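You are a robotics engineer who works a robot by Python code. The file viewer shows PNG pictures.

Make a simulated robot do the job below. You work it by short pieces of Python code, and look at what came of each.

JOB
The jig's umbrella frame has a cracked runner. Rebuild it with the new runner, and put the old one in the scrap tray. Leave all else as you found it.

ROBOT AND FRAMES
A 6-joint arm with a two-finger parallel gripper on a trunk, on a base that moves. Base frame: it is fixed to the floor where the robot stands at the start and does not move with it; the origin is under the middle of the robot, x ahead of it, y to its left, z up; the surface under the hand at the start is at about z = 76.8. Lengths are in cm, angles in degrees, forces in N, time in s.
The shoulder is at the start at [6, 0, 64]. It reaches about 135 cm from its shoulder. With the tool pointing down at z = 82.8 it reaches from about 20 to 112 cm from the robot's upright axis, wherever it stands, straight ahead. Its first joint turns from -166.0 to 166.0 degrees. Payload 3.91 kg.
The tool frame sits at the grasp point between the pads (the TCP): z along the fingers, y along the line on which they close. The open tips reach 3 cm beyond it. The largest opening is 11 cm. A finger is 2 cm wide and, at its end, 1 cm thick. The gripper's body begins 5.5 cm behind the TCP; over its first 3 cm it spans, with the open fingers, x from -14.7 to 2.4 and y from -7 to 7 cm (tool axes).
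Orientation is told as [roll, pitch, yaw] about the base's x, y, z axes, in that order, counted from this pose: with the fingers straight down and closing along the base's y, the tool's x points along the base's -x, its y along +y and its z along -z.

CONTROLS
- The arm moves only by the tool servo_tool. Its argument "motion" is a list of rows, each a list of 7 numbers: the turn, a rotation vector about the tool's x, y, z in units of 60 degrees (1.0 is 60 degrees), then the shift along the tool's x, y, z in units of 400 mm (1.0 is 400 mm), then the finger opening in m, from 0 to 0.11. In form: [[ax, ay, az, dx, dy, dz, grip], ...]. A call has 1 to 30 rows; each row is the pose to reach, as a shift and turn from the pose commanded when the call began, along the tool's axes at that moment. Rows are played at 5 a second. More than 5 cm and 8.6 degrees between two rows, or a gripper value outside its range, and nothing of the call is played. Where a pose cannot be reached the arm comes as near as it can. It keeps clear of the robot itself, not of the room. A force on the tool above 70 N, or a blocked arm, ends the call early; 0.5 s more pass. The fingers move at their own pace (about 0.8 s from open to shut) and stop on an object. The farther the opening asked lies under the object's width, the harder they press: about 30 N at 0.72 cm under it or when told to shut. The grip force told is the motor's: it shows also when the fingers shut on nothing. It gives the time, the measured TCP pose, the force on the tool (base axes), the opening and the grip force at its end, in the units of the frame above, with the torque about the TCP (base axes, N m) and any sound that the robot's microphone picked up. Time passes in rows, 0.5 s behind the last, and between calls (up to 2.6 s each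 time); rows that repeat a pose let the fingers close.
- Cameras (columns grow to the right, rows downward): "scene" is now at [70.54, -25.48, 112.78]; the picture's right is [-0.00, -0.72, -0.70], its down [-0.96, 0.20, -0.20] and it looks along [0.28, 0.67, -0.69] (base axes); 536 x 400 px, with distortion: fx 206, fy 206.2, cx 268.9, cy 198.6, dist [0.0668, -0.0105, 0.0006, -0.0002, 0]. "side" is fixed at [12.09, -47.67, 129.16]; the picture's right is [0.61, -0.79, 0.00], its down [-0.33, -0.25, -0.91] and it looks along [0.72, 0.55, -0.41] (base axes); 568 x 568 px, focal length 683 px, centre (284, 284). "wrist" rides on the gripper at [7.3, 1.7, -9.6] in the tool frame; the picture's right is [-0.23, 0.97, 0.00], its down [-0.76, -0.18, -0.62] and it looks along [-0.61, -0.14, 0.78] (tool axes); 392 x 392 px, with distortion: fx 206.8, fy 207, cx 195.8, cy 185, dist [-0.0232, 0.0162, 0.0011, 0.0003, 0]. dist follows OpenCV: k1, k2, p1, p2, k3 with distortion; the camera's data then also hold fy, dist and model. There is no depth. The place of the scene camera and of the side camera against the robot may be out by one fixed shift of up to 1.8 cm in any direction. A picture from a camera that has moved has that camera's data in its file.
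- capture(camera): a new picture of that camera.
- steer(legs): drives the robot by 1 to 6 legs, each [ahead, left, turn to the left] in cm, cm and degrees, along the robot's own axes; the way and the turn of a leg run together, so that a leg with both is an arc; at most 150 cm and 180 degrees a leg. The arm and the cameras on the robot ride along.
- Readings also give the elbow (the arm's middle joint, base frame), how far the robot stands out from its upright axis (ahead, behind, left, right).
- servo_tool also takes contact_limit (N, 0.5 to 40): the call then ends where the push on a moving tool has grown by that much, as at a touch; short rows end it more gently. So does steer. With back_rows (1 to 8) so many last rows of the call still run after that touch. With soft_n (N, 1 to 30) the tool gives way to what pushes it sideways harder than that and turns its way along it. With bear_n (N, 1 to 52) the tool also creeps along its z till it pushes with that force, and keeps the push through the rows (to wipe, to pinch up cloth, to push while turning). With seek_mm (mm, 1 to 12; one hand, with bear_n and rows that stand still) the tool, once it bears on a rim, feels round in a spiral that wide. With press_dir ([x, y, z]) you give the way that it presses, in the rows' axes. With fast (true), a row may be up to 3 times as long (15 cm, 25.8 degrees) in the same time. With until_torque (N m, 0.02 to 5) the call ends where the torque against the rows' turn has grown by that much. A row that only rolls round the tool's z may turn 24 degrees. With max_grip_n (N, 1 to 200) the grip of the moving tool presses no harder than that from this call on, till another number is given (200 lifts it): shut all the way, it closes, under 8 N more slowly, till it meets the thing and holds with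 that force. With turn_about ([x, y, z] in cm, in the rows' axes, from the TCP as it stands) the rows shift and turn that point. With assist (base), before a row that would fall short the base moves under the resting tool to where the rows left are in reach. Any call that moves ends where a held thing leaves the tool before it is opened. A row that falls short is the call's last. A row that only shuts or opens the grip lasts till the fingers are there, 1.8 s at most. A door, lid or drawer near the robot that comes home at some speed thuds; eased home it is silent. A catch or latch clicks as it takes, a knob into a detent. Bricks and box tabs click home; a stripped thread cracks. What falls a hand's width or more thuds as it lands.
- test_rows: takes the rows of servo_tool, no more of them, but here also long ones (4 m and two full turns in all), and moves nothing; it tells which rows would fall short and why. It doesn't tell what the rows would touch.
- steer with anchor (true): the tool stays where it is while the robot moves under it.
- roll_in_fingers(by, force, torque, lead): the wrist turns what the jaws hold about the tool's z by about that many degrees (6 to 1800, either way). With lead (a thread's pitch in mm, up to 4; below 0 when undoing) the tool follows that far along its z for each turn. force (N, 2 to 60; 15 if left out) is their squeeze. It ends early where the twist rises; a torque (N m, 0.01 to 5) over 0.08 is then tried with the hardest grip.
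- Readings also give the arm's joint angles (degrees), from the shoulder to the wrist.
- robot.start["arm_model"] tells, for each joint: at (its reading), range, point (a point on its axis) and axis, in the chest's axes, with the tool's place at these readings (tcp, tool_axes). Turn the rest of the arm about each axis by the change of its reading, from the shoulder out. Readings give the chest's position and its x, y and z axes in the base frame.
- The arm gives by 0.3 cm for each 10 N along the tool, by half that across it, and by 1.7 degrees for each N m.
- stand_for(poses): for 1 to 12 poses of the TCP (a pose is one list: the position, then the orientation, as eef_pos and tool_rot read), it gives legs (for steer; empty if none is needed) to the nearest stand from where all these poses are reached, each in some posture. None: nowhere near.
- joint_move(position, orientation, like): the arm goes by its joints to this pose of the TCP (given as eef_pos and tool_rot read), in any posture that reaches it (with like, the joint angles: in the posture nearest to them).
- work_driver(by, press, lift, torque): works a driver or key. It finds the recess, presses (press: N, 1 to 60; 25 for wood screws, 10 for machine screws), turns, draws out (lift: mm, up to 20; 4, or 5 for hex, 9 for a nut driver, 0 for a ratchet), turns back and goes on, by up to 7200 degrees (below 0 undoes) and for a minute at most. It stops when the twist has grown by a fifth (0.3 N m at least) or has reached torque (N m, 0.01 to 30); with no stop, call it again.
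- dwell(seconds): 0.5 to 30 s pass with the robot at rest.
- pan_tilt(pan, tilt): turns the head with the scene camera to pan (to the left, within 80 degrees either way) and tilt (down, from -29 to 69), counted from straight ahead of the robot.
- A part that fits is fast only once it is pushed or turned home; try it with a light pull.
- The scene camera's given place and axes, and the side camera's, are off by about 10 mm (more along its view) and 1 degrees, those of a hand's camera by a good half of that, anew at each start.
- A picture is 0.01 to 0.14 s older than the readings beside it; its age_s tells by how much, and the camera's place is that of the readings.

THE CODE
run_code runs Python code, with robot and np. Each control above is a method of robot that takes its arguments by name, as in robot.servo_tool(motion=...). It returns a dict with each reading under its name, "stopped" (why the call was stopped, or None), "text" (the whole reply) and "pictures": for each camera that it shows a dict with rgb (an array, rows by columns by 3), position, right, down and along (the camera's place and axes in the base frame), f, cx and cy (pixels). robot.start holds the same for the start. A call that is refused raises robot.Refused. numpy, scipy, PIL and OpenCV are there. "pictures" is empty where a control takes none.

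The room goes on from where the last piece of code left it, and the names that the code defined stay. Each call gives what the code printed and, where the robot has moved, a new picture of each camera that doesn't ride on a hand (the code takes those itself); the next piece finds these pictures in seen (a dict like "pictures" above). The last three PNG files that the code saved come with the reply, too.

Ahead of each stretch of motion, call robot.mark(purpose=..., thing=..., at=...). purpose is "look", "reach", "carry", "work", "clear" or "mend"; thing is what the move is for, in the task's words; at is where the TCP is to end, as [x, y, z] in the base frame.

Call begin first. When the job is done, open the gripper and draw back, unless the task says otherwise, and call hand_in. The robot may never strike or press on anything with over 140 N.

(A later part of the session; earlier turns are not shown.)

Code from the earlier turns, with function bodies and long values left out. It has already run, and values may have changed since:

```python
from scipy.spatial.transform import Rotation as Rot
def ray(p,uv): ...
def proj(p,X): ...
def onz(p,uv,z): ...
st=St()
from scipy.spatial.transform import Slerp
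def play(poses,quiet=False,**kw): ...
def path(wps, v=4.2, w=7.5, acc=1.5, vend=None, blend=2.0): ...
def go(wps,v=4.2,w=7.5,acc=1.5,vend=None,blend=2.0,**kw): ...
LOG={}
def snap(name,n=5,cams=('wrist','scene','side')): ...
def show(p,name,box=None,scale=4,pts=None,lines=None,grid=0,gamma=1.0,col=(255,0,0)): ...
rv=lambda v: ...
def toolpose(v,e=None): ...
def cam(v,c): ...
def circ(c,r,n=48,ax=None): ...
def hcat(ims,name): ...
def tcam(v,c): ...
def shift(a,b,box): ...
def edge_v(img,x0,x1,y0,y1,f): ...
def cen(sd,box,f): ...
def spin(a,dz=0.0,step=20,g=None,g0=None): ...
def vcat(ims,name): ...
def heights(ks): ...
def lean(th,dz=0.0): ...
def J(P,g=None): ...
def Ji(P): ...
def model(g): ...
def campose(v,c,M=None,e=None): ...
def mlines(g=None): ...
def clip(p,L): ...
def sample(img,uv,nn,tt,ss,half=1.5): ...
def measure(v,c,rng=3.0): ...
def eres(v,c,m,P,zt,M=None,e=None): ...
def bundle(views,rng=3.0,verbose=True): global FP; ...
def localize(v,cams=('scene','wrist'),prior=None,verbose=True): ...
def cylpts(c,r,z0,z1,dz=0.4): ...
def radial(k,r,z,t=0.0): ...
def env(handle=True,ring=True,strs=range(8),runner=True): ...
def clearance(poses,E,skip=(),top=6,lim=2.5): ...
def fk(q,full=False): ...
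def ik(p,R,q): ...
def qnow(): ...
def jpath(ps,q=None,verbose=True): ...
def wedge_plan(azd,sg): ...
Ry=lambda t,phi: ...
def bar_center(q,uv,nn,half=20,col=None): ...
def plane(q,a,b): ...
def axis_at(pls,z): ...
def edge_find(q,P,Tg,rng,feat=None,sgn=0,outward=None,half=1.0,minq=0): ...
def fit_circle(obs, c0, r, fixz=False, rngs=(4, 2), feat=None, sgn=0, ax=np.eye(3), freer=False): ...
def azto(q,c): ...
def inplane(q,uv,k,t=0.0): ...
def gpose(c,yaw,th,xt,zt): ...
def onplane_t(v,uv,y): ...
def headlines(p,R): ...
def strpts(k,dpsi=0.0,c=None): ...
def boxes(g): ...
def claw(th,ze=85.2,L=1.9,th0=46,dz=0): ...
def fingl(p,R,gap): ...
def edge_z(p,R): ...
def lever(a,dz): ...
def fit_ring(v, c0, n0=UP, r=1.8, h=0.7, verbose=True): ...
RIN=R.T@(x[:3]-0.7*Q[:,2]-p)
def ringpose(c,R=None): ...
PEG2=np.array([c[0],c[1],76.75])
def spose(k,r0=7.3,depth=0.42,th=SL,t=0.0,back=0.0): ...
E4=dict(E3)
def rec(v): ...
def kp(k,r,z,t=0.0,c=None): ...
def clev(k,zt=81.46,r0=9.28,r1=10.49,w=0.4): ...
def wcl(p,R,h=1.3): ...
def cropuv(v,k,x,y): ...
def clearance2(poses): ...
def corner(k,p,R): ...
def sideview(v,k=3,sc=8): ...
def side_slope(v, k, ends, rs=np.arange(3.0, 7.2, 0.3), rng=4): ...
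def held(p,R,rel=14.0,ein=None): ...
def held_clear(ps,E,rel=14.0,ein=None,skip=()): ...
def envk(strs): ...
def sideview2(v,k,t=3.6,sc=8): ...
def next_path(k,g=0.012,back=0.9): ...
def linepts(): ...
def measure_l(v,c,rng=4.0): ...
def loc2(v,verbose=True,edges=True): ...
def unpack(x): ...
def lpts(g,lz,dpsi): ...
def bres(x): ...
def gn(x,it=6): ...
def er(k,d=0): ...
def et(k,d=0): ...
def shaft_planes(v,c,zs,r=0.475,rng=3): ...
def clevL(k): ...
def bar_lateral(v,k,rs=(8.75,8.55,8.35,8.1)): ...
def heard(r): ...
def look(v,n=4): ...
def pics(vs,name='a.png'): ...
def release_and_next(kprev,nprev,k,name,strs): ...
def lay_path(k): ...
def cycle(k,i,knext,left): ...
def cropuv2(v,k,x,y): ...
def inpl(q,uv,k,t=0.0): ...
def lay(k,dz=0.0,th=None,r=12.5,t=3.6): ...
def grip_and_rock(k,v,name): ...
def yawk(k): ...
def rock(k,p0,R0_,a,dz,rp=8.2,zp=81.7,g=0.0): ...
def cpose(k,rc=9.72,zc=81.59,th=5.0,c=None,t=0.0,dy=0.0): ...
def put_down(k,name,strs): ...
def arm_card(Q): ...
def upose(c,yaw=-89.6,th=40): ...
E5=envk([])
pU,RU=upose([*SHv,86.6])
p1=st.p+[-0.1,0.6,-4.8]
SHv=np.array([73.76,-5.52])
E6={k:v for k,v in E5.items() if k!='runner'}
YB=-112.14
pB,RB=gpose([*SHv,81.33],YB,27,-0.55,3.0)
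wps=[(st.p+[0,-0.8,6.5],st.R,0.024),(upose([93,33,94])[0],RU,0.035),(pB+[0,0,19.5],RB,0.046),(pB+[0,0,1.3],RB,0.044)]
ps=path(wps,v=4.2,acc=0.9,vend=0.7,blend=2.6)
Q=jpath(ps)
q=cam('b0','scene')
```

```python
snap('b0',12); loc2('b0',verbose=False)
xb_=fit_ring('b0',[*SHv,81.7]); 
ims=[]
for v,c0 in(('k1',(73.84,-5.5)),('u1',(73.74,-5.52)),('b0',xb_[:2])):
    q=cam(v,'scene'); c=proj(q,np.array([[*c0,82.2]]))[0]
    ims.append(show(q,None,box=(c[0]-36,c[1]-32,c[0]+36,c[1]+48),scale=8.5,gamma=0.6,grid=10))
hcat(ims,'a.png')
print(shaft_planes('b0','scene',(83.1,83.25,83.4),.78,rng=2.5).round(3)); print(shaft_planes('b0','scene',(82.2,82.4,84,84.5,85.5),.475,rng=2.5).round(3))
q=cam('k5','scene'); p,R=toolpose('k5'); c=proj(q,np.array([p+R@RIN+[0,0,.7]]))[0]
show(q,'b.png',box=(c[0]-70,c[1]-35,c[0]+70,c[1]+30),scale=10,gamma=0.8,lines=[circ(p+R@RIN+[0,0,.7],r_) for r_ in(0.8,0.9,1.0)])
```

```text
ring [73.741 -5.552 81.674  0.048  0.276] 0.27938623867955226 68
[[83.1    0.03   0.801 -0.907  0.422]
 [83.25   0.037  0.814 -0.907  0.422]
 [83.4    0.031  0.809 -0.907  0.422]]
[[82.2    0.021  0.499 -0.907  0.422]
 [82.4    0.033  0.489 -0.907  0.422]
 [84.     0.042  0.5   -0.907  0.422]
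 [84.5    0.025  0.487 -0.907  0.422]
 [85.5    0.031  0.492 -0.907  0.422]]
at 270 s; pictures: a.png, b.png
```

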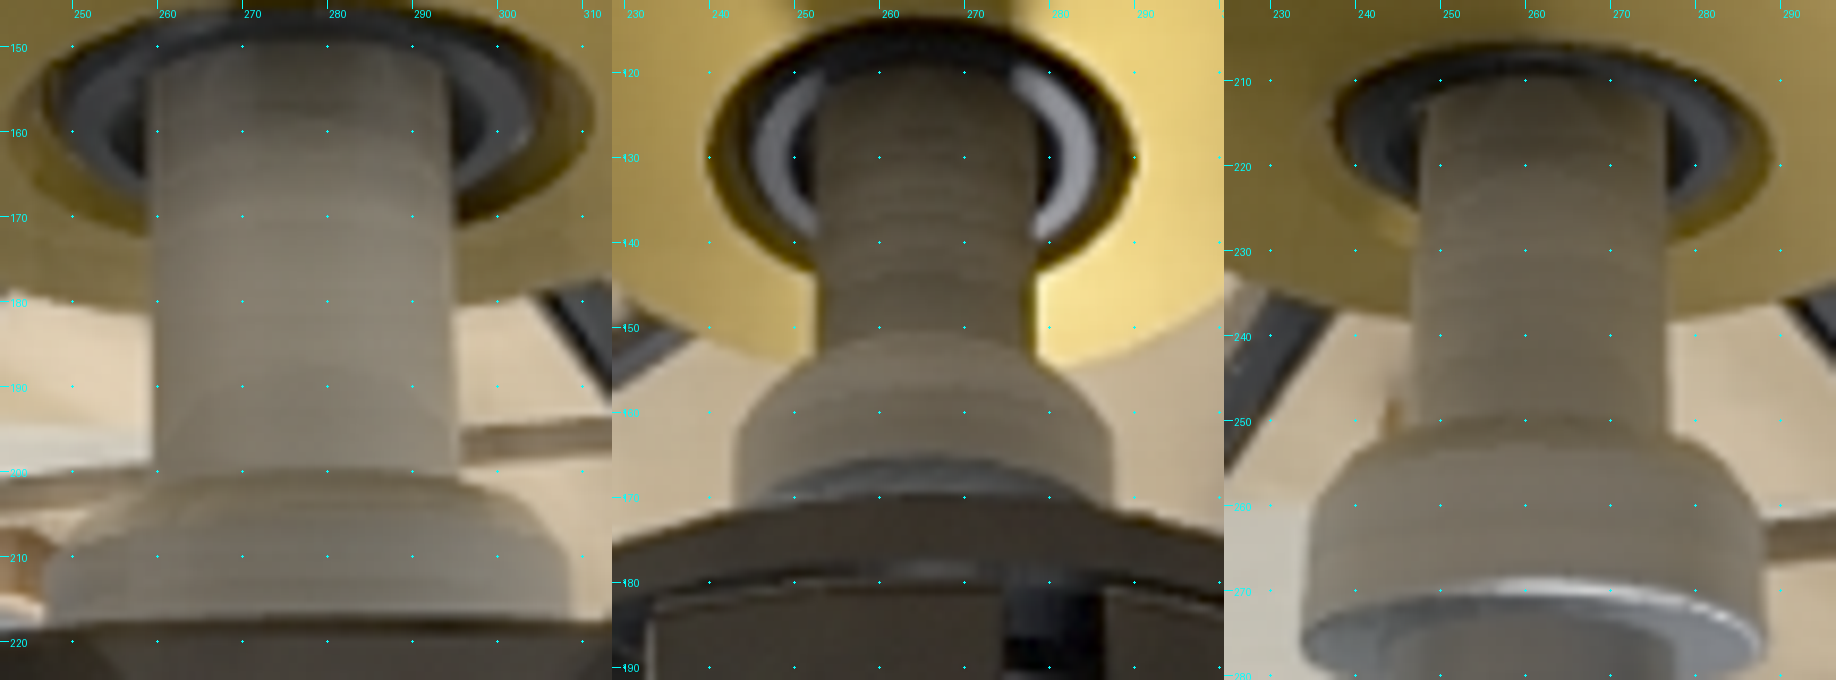

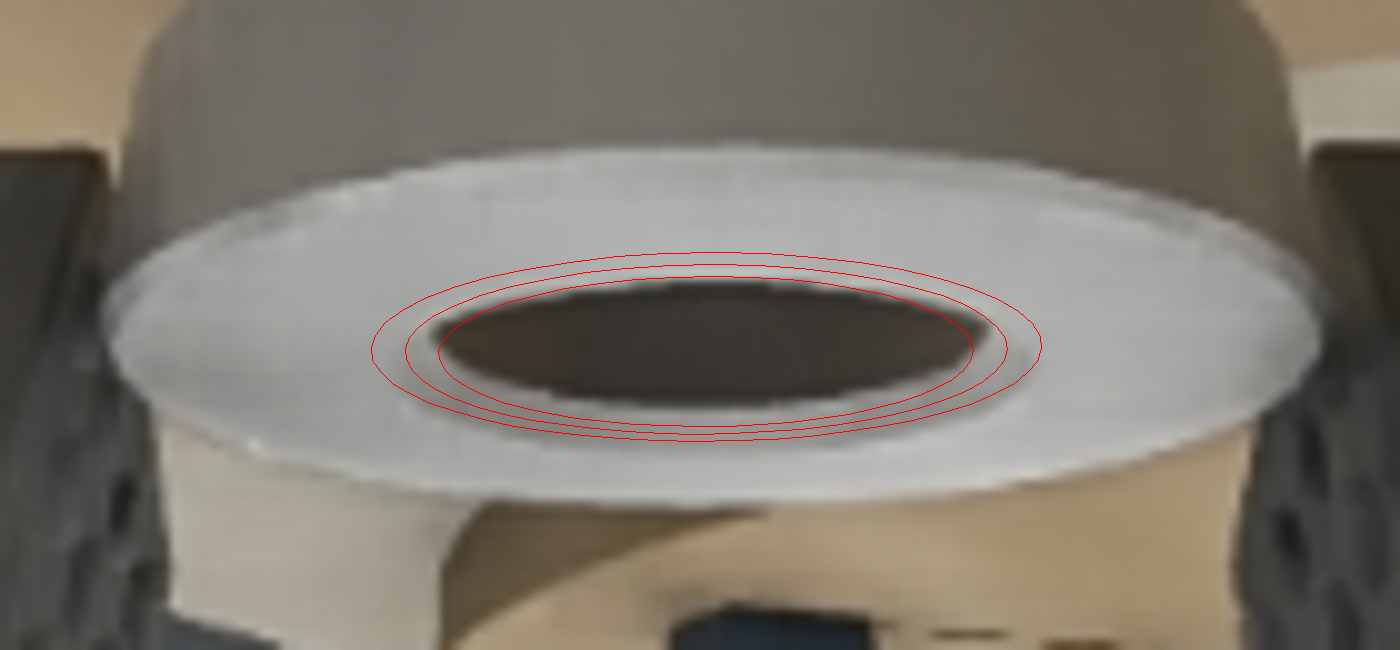

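```python
SHv=np.array([73.745,-5.545])
st.p,st.R=toolpose('b0')
pB,RB=gpose([*SHv,81.36],YB,27,-0.55,3.0)
ps=path([(pB,RB,0.041)],v=0.7,acc=0.6,vend=0.3)+[(pB,RB,0.0)]
r=play(ps); p,R=look('b1'); print(p+R@np.array([-0.55,0,3]))
assert 3.35<r['finger_gap']<3.6
r=play([(st.p+[0,0,z],st.R,0.0) for z in(0.3,0.8,1.2,1.6,2.1,2.7,3.3)]); p,R=look('b2')
x=fit_ring('b2',[*SHv,81.68+3.3]); Q=rv([x[3],x[4],0]); BIN=R.T@(x[:3]-0.7*Q[:,2]-p); BN=R.T@Q[:,2]; print(BIN,BN)
q=cam('b2','scene'); show(q,'a.png',box=(130,0,400,330),scale=3.6,gamma=0.6,lines=[circ(x[:3],1.8,ax=Q),circ((*SHv,80.9),1.75)])
```

```text
t 271.9 pos [73.33, -6.21, 84.13] rot [0.4, 26.9, -112.1] F [1.0, -0.3, -0.2] T [0.01, -0.02, 0.02] gap 3.43 gf 29.7 stop None
   | joints allow a turn about the tool's z of: [80.0, -250.0]
loc b1 e [ 0.066 -0.022  0.054  0.029  0.16   0.053] sd [0.011 0.011 0.012] [('s', 21, 0.26), ('w', 22, 0.09), ('s', 29, 0.13)] true [73.396 -6.232 84.184] [   0.222   26.867 -112.128]
[73.733 -5.435 81.259]
t 273.8 pos [73.42, -6.29, 87.5] rot [0.4, 26.8, -112.1] F [-1.4, -0.8, -1.9] T [-0.01, 0.01, 0.02] gap 3.43 gf 29.9 stop None
   | joints allow a turn about the tool's z of: [80.0, -260.0]
loc b2 e [-0.06   0.081 -0.057  0.113  0.095  0.023] sd [0.009 0.006 0.013] [('s', 32, 0.16), ('w', 33, 0.22), ('s', 61, 0.1)] true [73.36  -6.209 87.443] [   0.254   26.869 -112.142]
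ring [73.637 -5.531 84.935  0.692 -0.011] 0.23696116126263178 68
[-0.789 -0.017  3.196] [ 0.442  0.008 -0.897]
at 274 s; pictures: scene, side, a.png
```

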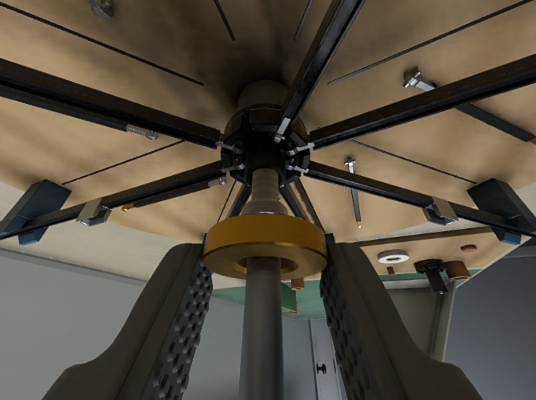

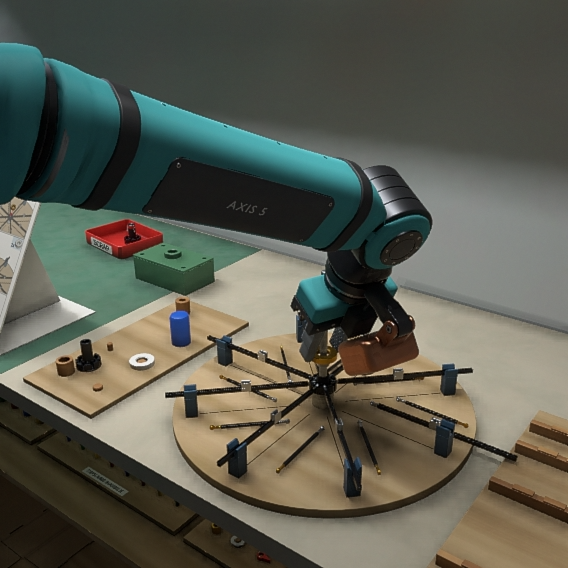

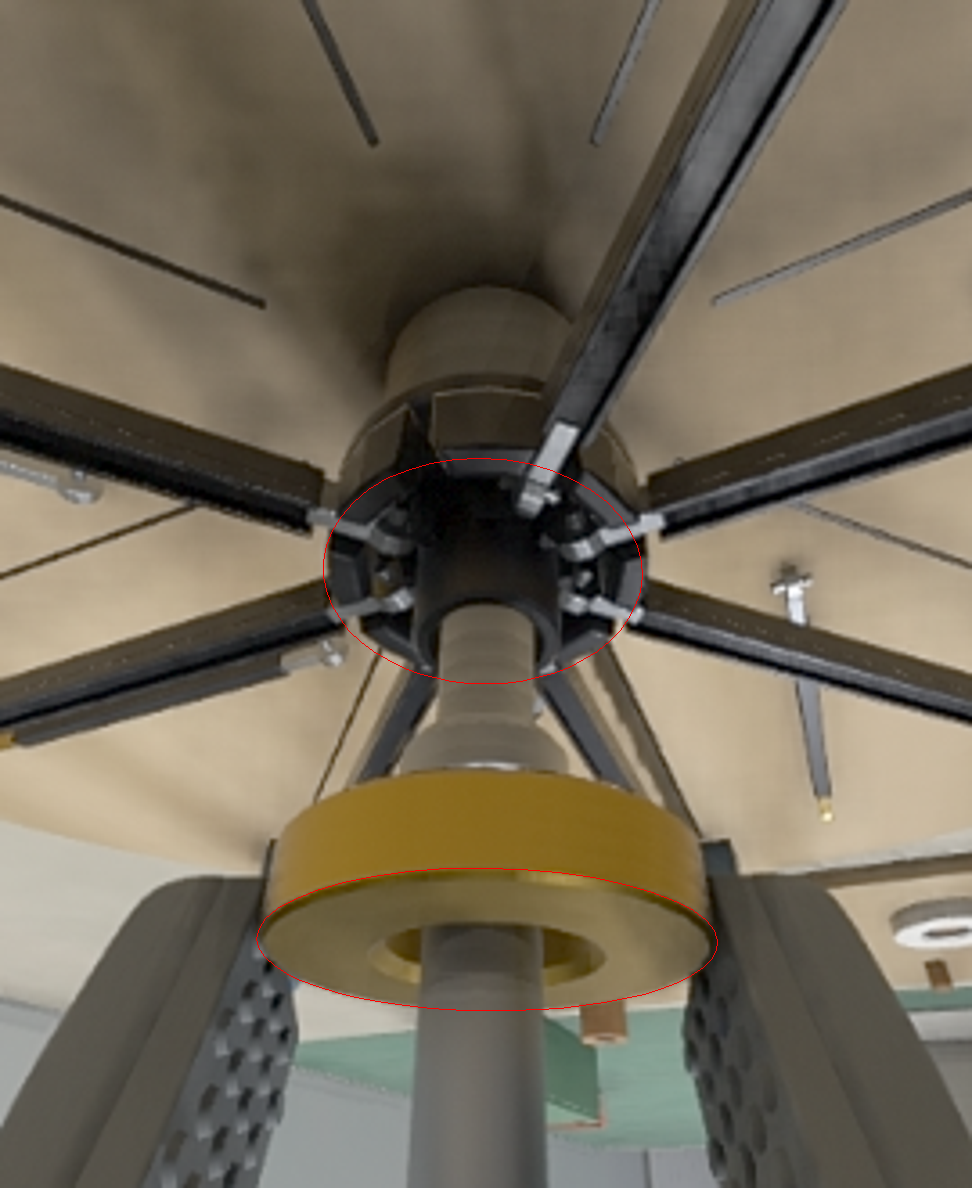

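```python
RBg=st.R.copy(); pt,Rt=toolpose('b2'); print(pt-st.p)
def bpose(c,R=None): R=RBg if R is None else R; return np.array(c,float)-R@BIN
P1=np.array([58.58,21.32,76.8])
top=st.p.copy(); top[2]=bpose([0,0,98.3])[2]; top[0]+=0.08
wps=[(top,RBg,0.0),(bpose([P1[0]+1.2,P1[1]-2.2,87]),RBg,0.0),(bpose(P1+[0,0,1.4]),RBg,0.0)]
ps=path(wps,v=3.6,acc=1.0,vend=0.6,blend=1.9)
E7={k:v for k,v in E6.items() if k!='brass'}
clearance([(p,R,0.0345) for p,R,g in ps],E7,top=6,skip=[('w','shaft')]); Q=jpath(ps); print(len(ps),arm_card(Q),[np.round(p+R@BIN,1) for p,R,g in ps[2:8]])
robot.mark(purpose='mend',thing='brass ring to the free peg',at=[float(x) for x in bpose(P1)])
r=play(ps); p,R=look('b3'); print(p+R@BIN)
qs=cam('b3','scene'); az=azto(qs,P1)
c,r_,e,n=fit_circle([(qs,az+np.arange(-85,86,7))],P1,0.69,fixz=True,freer=True,rngs=(5,2)); print(c,r_,e,n)
L=[circ(c,r_),circ(c+[0,0,.4],r_),circ(p+R@BIN,1.8)]
hcat([show(qs,None,box=(160,110,380,320),scale=4.2,lines=L,gamma=0.7),show(cam('b3','wrist'),None,box=(120,70,300,250),scale=4.9,lines=L)],'a.png')
```

```text
[-0.056  0.143 -0.14 ]
clear: [((0.78, 1), ('body', 'shaft')), ((1.2, 4), ('f-', 'shaft')), ((1.21, 3), ('F-', 'shaft')), ((1.25, 0), ('F+', 'shaft')), ((1.25, 0), ('f+', 'shaft')), ((1.48, 19), ('f+', 'pboard'))]
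q end [-14.  -4. 124.  30.  47. 107.] margin [150.  78.  23. 134.  37.  62.] maxstep [3. 2. 3. 1. 3. 3.] min|q5| 47.0
20 25.4 [array([73.7, -5.7, 89. ]), array([73.7, -5.7, 92.3]), array([73.7, -5.7, 95.8]), array([73.3, -4.8, 97.8]), array([71.7, -2. , 96.6]), array([70.1,  0.8, 95.3])]
t 278.7 pos [58.31, 20.77, 81.2] rot [0.4, 26.8, -112.1] F [0.6, 0.0, -0.5] T [0.03, 0.02, 0.0] gap 3.43 gf 30.0 stop None
   | joints allow a turn about the tool's z of: [60.0, -280.0]
loc b3 e [ 0.005 -0.001 -0.031  0.052  0.027  0.042] sd [0.012 0.007 0.015] [('s', 23, 0.1), ('w', 34, 0.25)] true [58.315 20.769 81.169] [   0.35    26.838 -112.08 ]
[58.595 21.452 77.961]
[58.518 21.316 76.8  ] 0.6815769451084306 0.07 27
at 279 s; pictures: scene, side, a.png
```

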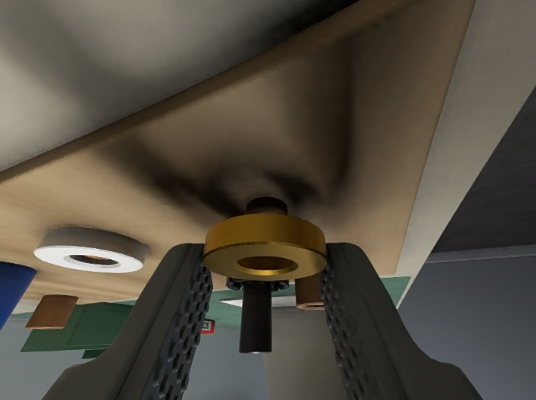

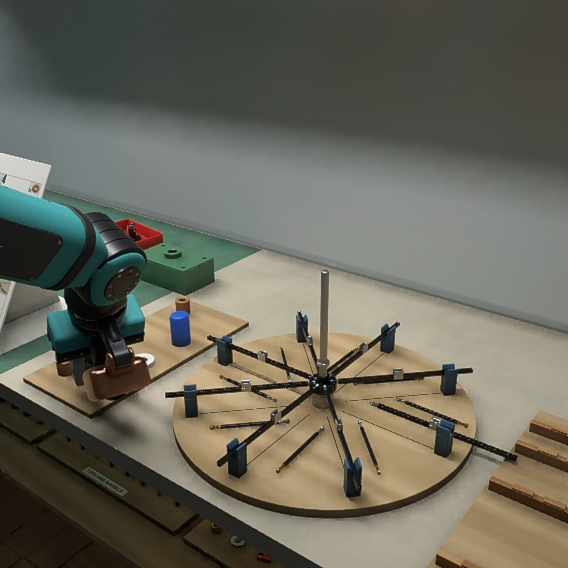

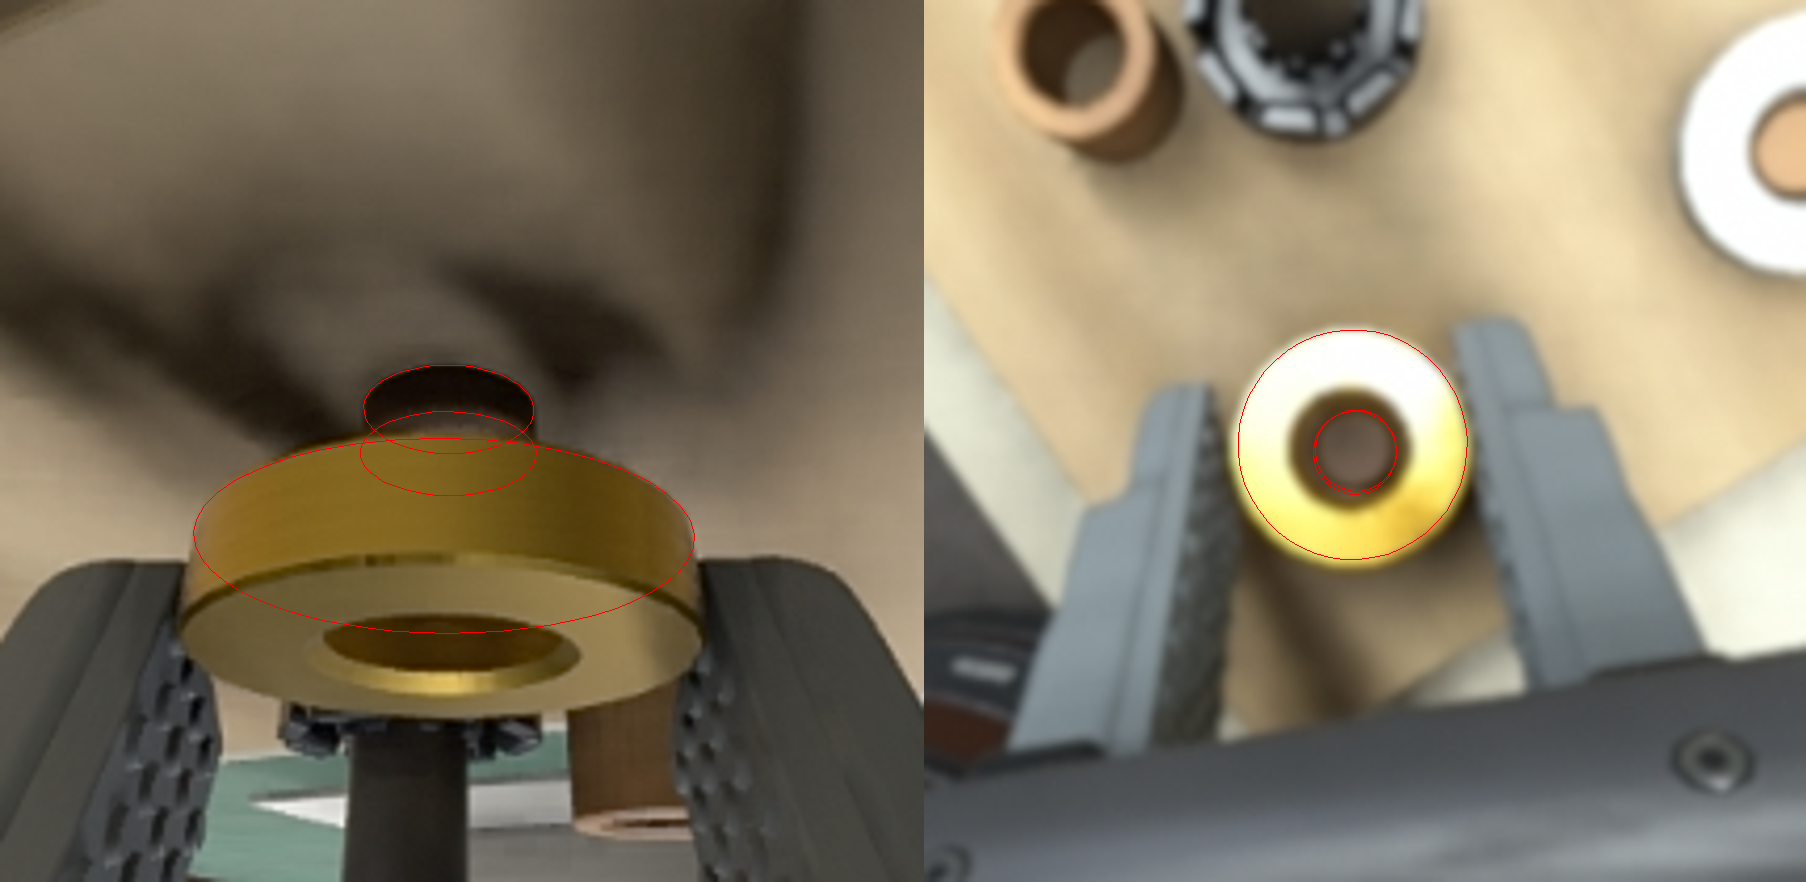

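```python
PEG1=np.array([c[0],c[1],76.8])
pb=st.p+[-0.06,-0.08,0]; Rb=st.R.copy(); z0=st.p[2]
r=play([(pb+[0,0,-d],Rb,0.0) for d in(0.3,0.6,0.85,1.02,1.15)],contact_limit=4)
p,R=look('b4'); print(p+R@BIN)
if r['stopped']: st.p=np.r_[pb[:2],z0-(81.169-p[2])-0.05]; st.R=Rb
hcat([show(cam('b4','scene'),None,box=(160,110,380,320),scale=4.2,gamma=0.7),show(cam('b4','wrist'),None,box=(120,70,300,250),scale=4.9)],'a.png')
```

```text
t 280.1 pos [58.35, 20.68, 80.1] rot [0.4, 26.8, -112.1] F [-0.8, 0.0, 0.5] T [-0.01, 0.0, -0.03] gap 3.43 gf 29.8 stop None
   | joints allow a turn about the tool's z of: [60.0, -280.0]
loc b4 e [-0.105 -0.062  0.009  0.018  0.098  0.063] sd [0.013 0.007 0.012] [('s', 23, 0.11), ('w', 30, 0.24)] true [58.245 20.618 80.109] [   0.29    26.78  -112.087]
[58.521 21.3   76.9  ]
at 280 s; pictures: scene, side, a.png
```

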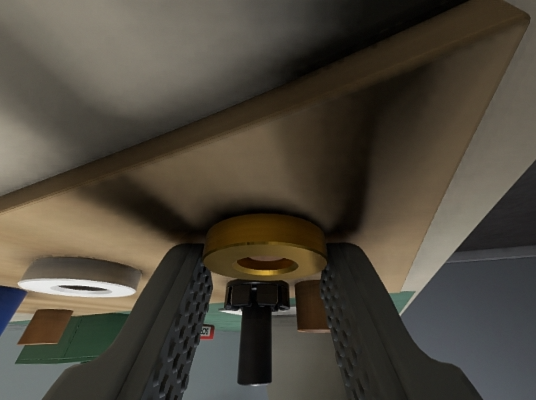

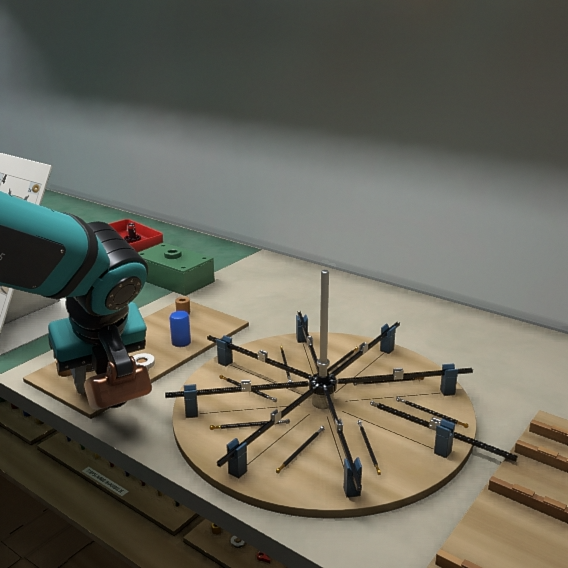

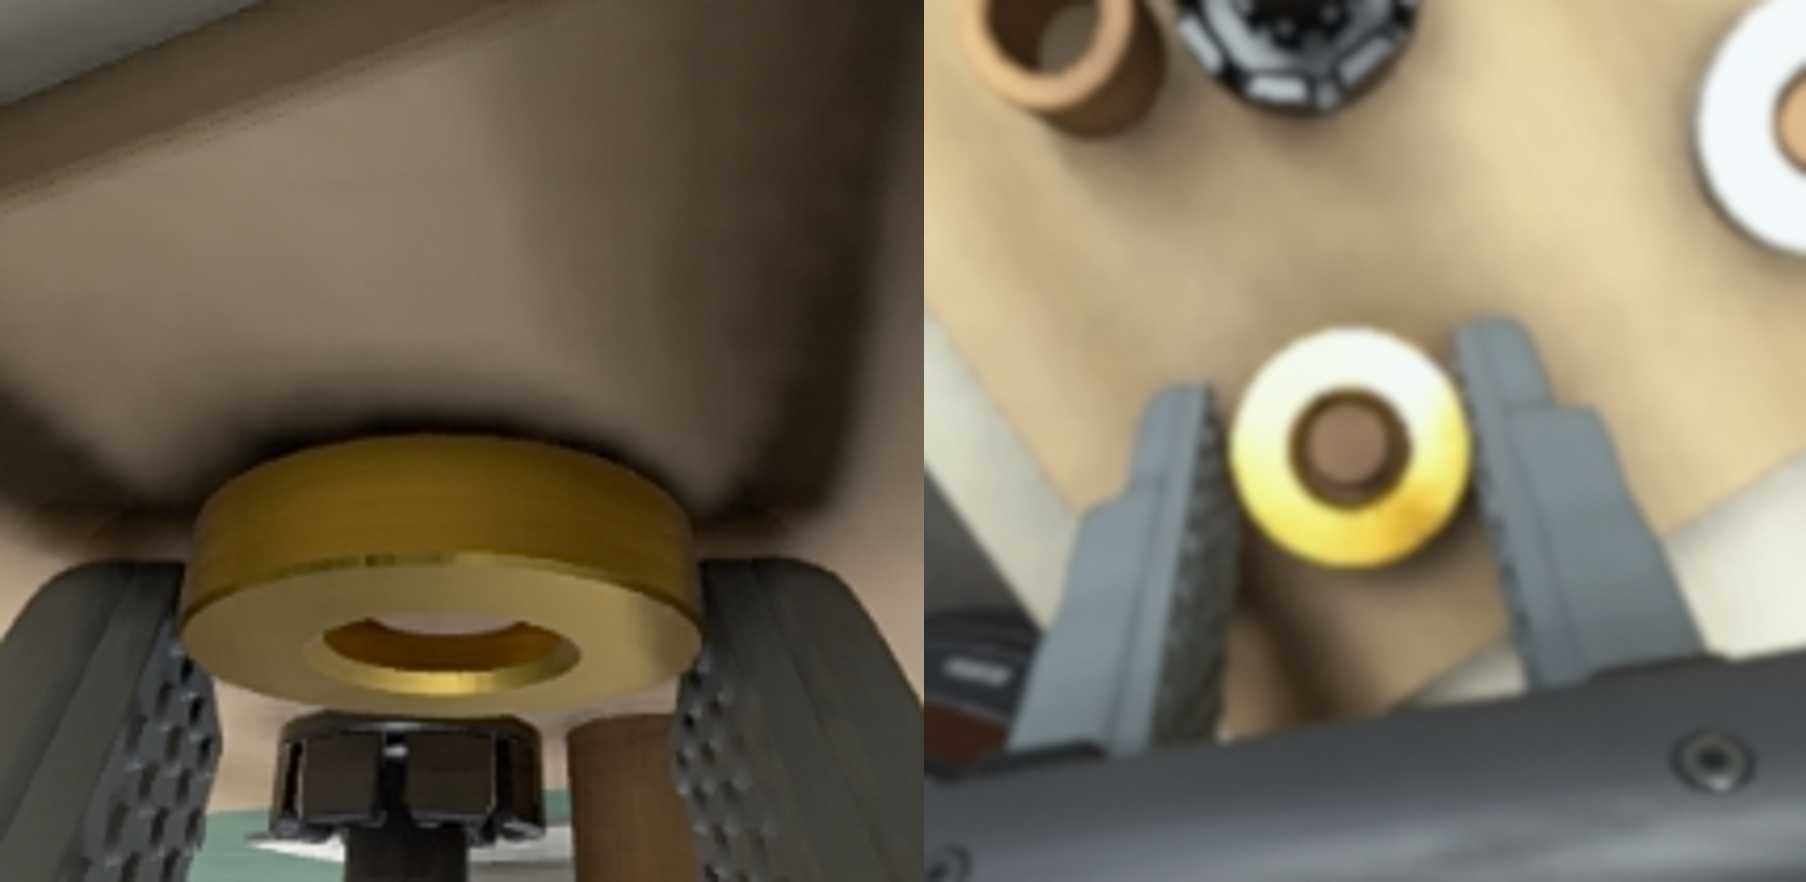

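```python
BPEG=toolpose('b4')
q=cam('b2','scene'); show(q,'a.png',box=(212,105,322,200),scale=13,gamma=0.45,grid=10)
q=cam('s6f','wrist'); show(q,'b.png',box=(160,25,220,85),scale=12,gamma=0.8,grid=10)
q=cam('b0','scene'); show(q,'c.png',box=(0,0,120,70),scale=10,gamma=0.5,grid=10)
```

```text
at 280 s; pictures: a.png, b.png, c.png
```

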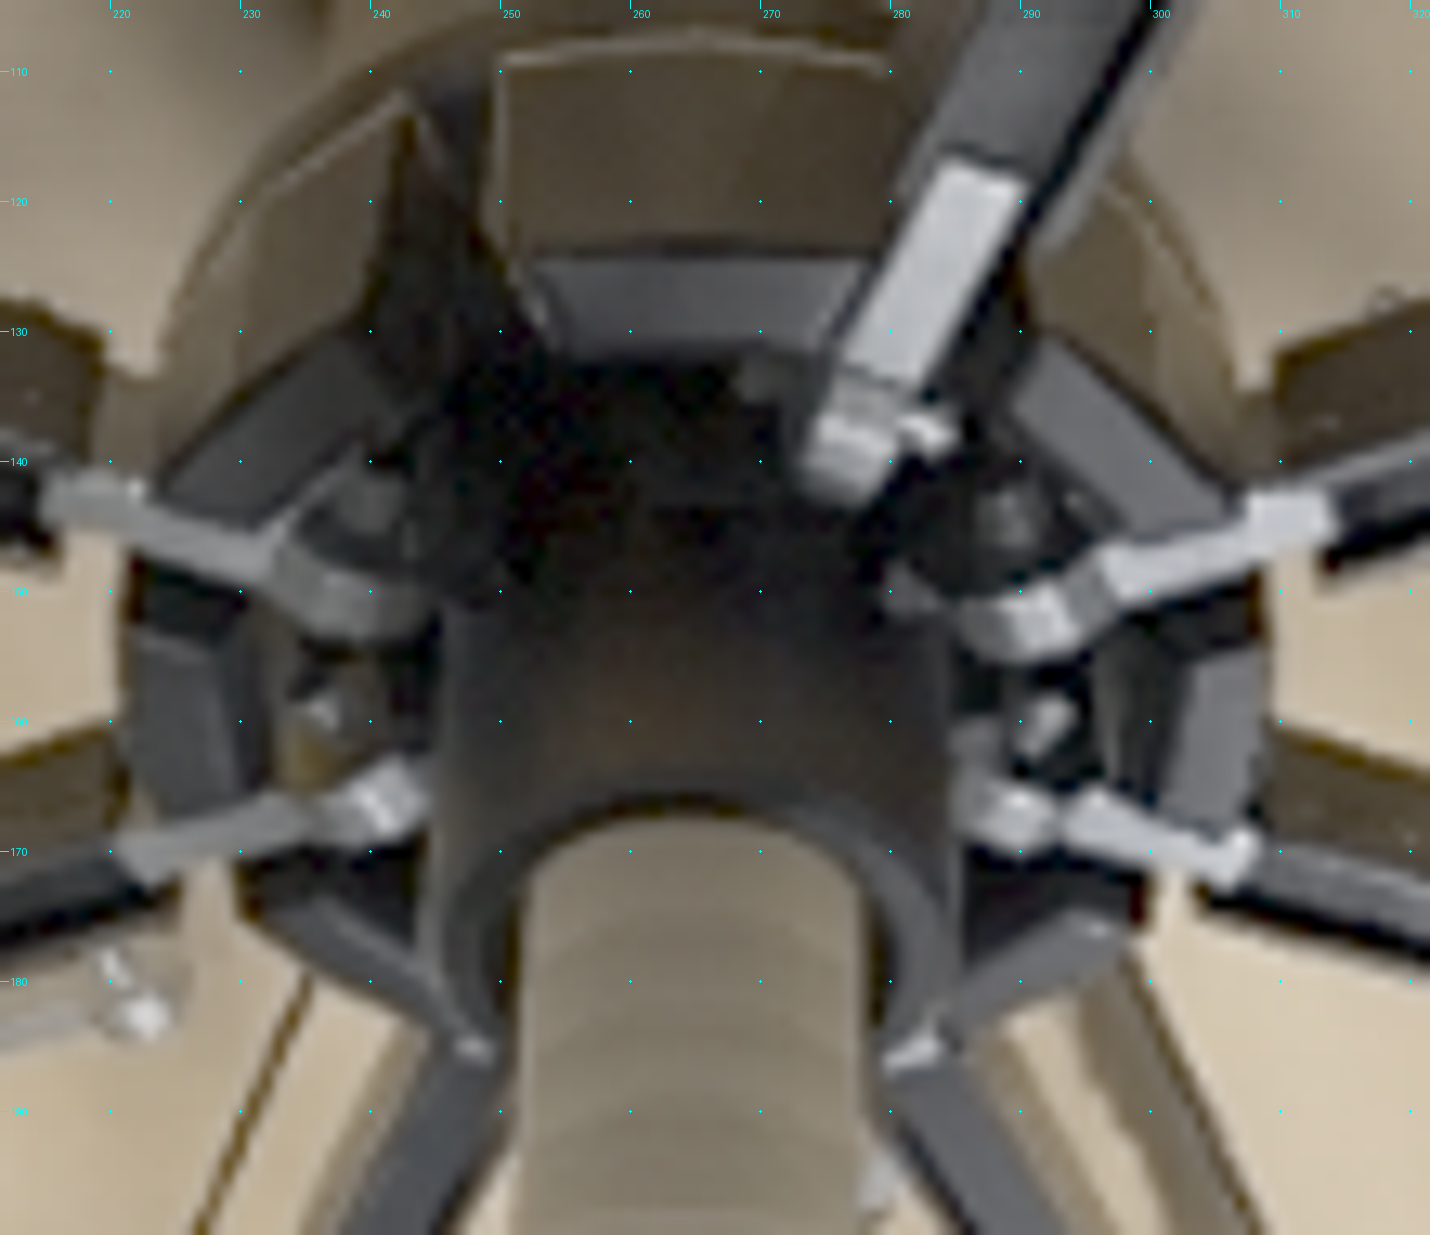

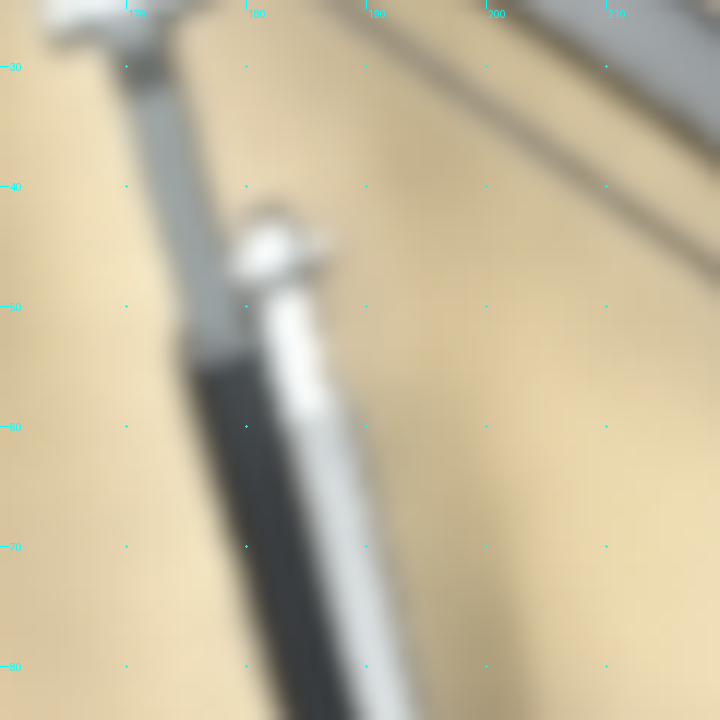

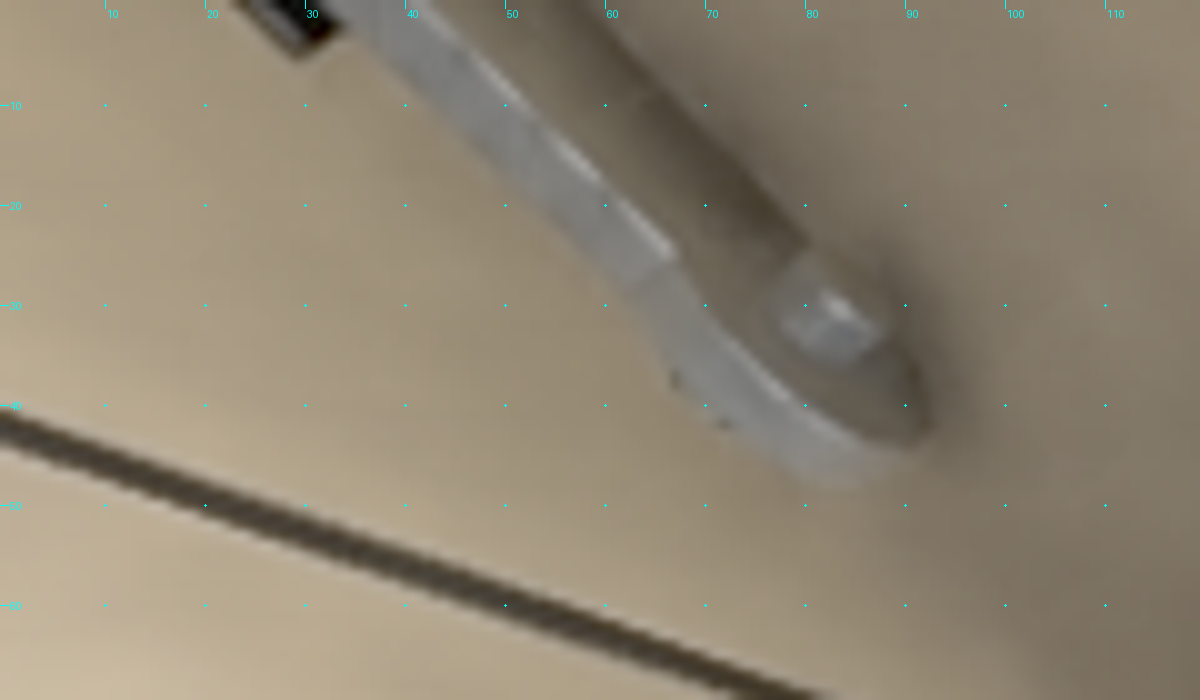

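```python
q=cam('b2','scene')
print('rib7 pin',inpl(q,(239.8,142.3),7,-.37),'rib4 pin',inpl(q,(289.7,143.8),4,.37),'rib0 pin',inpl(q,(235.8,158.8),0,-.37),'rib3 pin',inpl(q,(292.5,159.5),3,.37))
print('wall top outer',[inpl(q,uv,kk,0) for uv,kk in[((226,140),6.5)]], 'rib5 tab end',onz(q,(287.5,117.5),80.6)-np.r_[SHv,0])
for uv in[(246,110),(246.5,120),(247.5,128)]:
    o,d=ray(q,uv); a=d[:2]@d[:2]; b=2*(o[:2]-SHv)@d[:2]; c_=(o[:2]-SHv)@(o[:2]-SHv)-1.75**2; X=o+d*(-b-np.sqrt(b*b-4*a*c_))/(2*a); v=X-np.r_[SHv,0]; print('slot6',v@er(6),v@et(6),X[2])
X=onz(cam('s6f','wrist'),(182,45.5),77.5)-np.r_[SHv,0]; print('rib6 root (wrist)',X@er(6),X@et(6))
X=onz(cam('b0','scene'),(82.5,32),77.5)-np.r_[SHv,0]; print('rib6 near pin end (scene)',X@er(6),X@et(6))
for uv in[(235+595/7-455/7-0.5,130+457/7),(235+(752-455)/7,130+457/7)]:
    X=onz(cam('s6f','scene'),uv,78.45)-np.r_[SHv,0]; print('clevis outer corner',X@er(6),X@et(6))
```

```text
rib7 pin [ 1.122 80.522] rib4 pin [ 1.228 80.661] rib0 pin [ 1.112 80.54 ] rib3 pin [ 1.126 80.586]
wall top outer [array([ 1.801, 80.982])] rib5 tab end [-1.484 -1.42  80.6  ]
slot6 1.7488620648367856 -0.06309895541780361 79.82229786450577
slot6 1.7457733052936375 -0.12155478815797682 80.41987709736514
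slot6 1.7400702589759987 -0.18615986094537854 80.8686752477742
rib6 root (wrist) 5.364360274181084 3.418963405686563
rib6 near pin end (scene) 5.382657008711072 3.25705283145317
clevis outer corner 14.718534180113732 3.9065940158155006
clevis outer corner 14.71318501224567 3.2231822512201247
at 280 s; pictures: none, as the robot has not moved
```

```python
robot.mark(purpose='clear',thing='brass ring',at=[float(x) for x in st.p+[0,0,4]])
play([(st.p,st.R,0.043)],quiet=True)
pG,RG6=gpose(kp(6,14.13,77.68,3.57),yawk(6),8,0,3.0)
Rs=Slerp([0,1],Rot.from_matrix([st.R,RG6]))
Ra,Rb=Rs(0.15).as_matrix(),Rs(0.65).as_matrix()
wps=[(st.p+[0,0,2.5],st.R,0.043),(np.array([59.5,17,86.5])-Ra[:,2]*3,Ra,0.04),(np.array([66.5,-6,89.3])-Rb[:,2]*3,Rb,0.022),(pG+[0,0,6.5],RG6,0.016),(pG+[0,0,1.7],RG6,0.016)]
ps=path(wps,v=4.0,acc=1.0,vend=0.6,blend=2.4)
E7['ribs']=E5['ribs']; E7['clevis']=np.array([kp(k,r,z,t) for k in range(8) if k!=6 for r in(9.38,9.8,10.2,10.56) for t in(-.35,.35) for z in(80.5,81.45)])
print(len(ps),clearance2(ps)); clearance(ps[1:],E7,top=6); Q=jpath(ps)
robot.mark(purpose='mend',thing='rib 6: put it back in the hub',at=[float(x) for x in pG])
r=play(ps); p,R=look('g0')
q=cam('g0','scene'); L=[clev(6,78.45,13.54,14.72,.34)+et(6)*3.57,np.array([kp(6,r_,77.62,3.57) for r_ in(5.37,13.5)]),np.array([kp(6,r_,77.62,3.57) for r_ in np.arange(14.7,24,1)])]
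hcat([show(q,None,box=(200,0,340,330),scale=3,gamma=0.55,lines=L),show(cam('g0','wrist'),None,box=(120,0,280,250),scale=4,gamma=0.8,lines=L)],'a.png')
```

```text
20 (4.38, 13)
clear: [((0.57, 18), ('F-', 'posts')), ((0.93, 18), ('f-', 'posts')), ((1.85, 8), ('body', 'shaft')), ((2.04, 18), ('f+', 'disc')), ((2.04, 18), ('f-', 'disc')), ((2.44, 0), ('f+', 'pboard'))]
q end [18. 18. 94.  8. 71. 69.] margin [146.  78.  22. 133.  40.  64.] maxstep [4. 3. 3. 2. 5. 4.] min|q5| 46.0
t 285.5 pos [77.38, -19.99, 82.21] rot [0.0, 7.9, -89.8] F [-0.2, 0.4, -0.2] T [0.05, 0.01, 0.01] gap 1.6 gf 0.1 stop None
   | joints allow a turn about the tool's z of: [100.0, -240.0]
loc g0 e [ 0.04  -0.075  0.104  0.03  -0.106 -0.032] sd [0.006 0.007 0.005] [('s', 4, 0.32), ('w', 22, 0.29), ('s', 40, 0.06), ('w', 40, 0.09)] true [ 77.42  -20.065  82.314] [  0.107   7.929 -89.818]
at 286 s; pictures: scene, side, a.png
```

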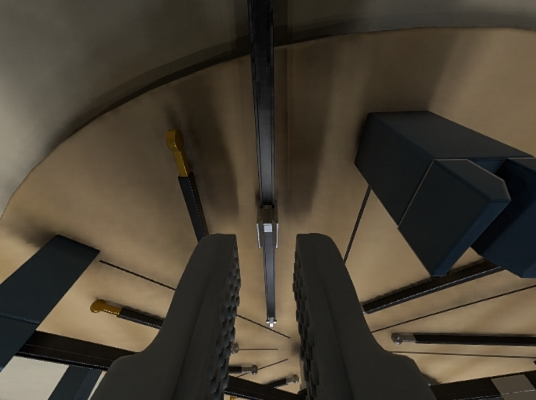

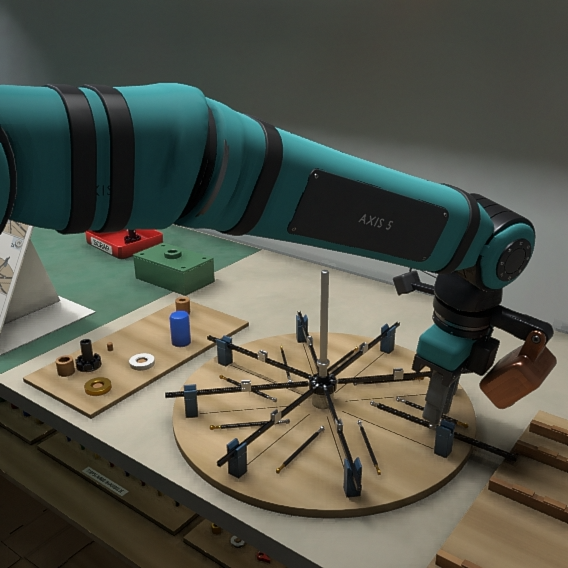

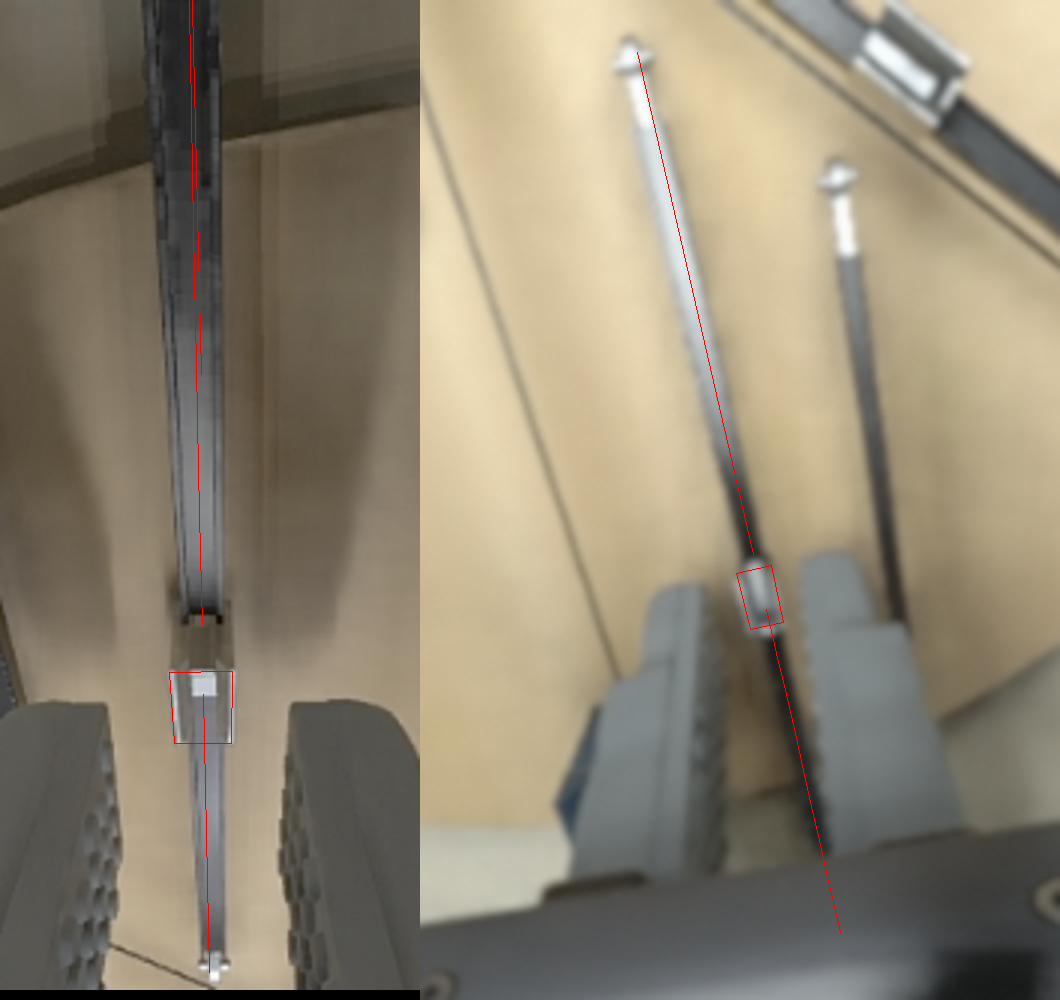

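```python
pt,Rt=toolpose('g0'); print(pt-st.p); st.p=st.p+(pt-st.p)*0.7
pG,RG6=gpose(kp(6,14.13,77.72,3.56),yawk(6)+0.6,8,0,3.0)
ps=path([(pG,RG6,0.013)],v=0.9,acc=0.7,vend=0.3)+[(pG,RG6,0.0)]
r=play(ps); p,R=look('g1')
qw=cam('g1','wrist'); qs=cam('g1','scene')
hcat([show(qs,None,box=(220,0,320,260),scale=3.8,gamma=0.55,grid=20),show(qw,None,box=(150,0,210,60),scale=16,gamma=0.9,grid=10)],'a.png')
```

```text
[ 0.013  0.005 -0.037]
t 287.1 pos [77.22, -19.96, 80.72] rot [0.5, 8.1, -89.2] F [0.1, -0.1, -0.5] T [0.01, 0.02, 0.04] gap 0.61 gf 29.2 stop None
   | joints allow a turn about the tool's z of: [100.0, -240.0]
loc g1 e [ 0.116 -0.018 -0.048 -0.07   0.079  0.069] sd [0.005 0.004 0.005] [('s', 5, 0.27), ('w', 21, 0.23), ('s', 41, 0.12), ('w', 46, 0.12)] true [ 77.336 -19.978  80.672] [  0.419   8.032 -89.143]
at 287 s; pictures: scene, side, a.png
```

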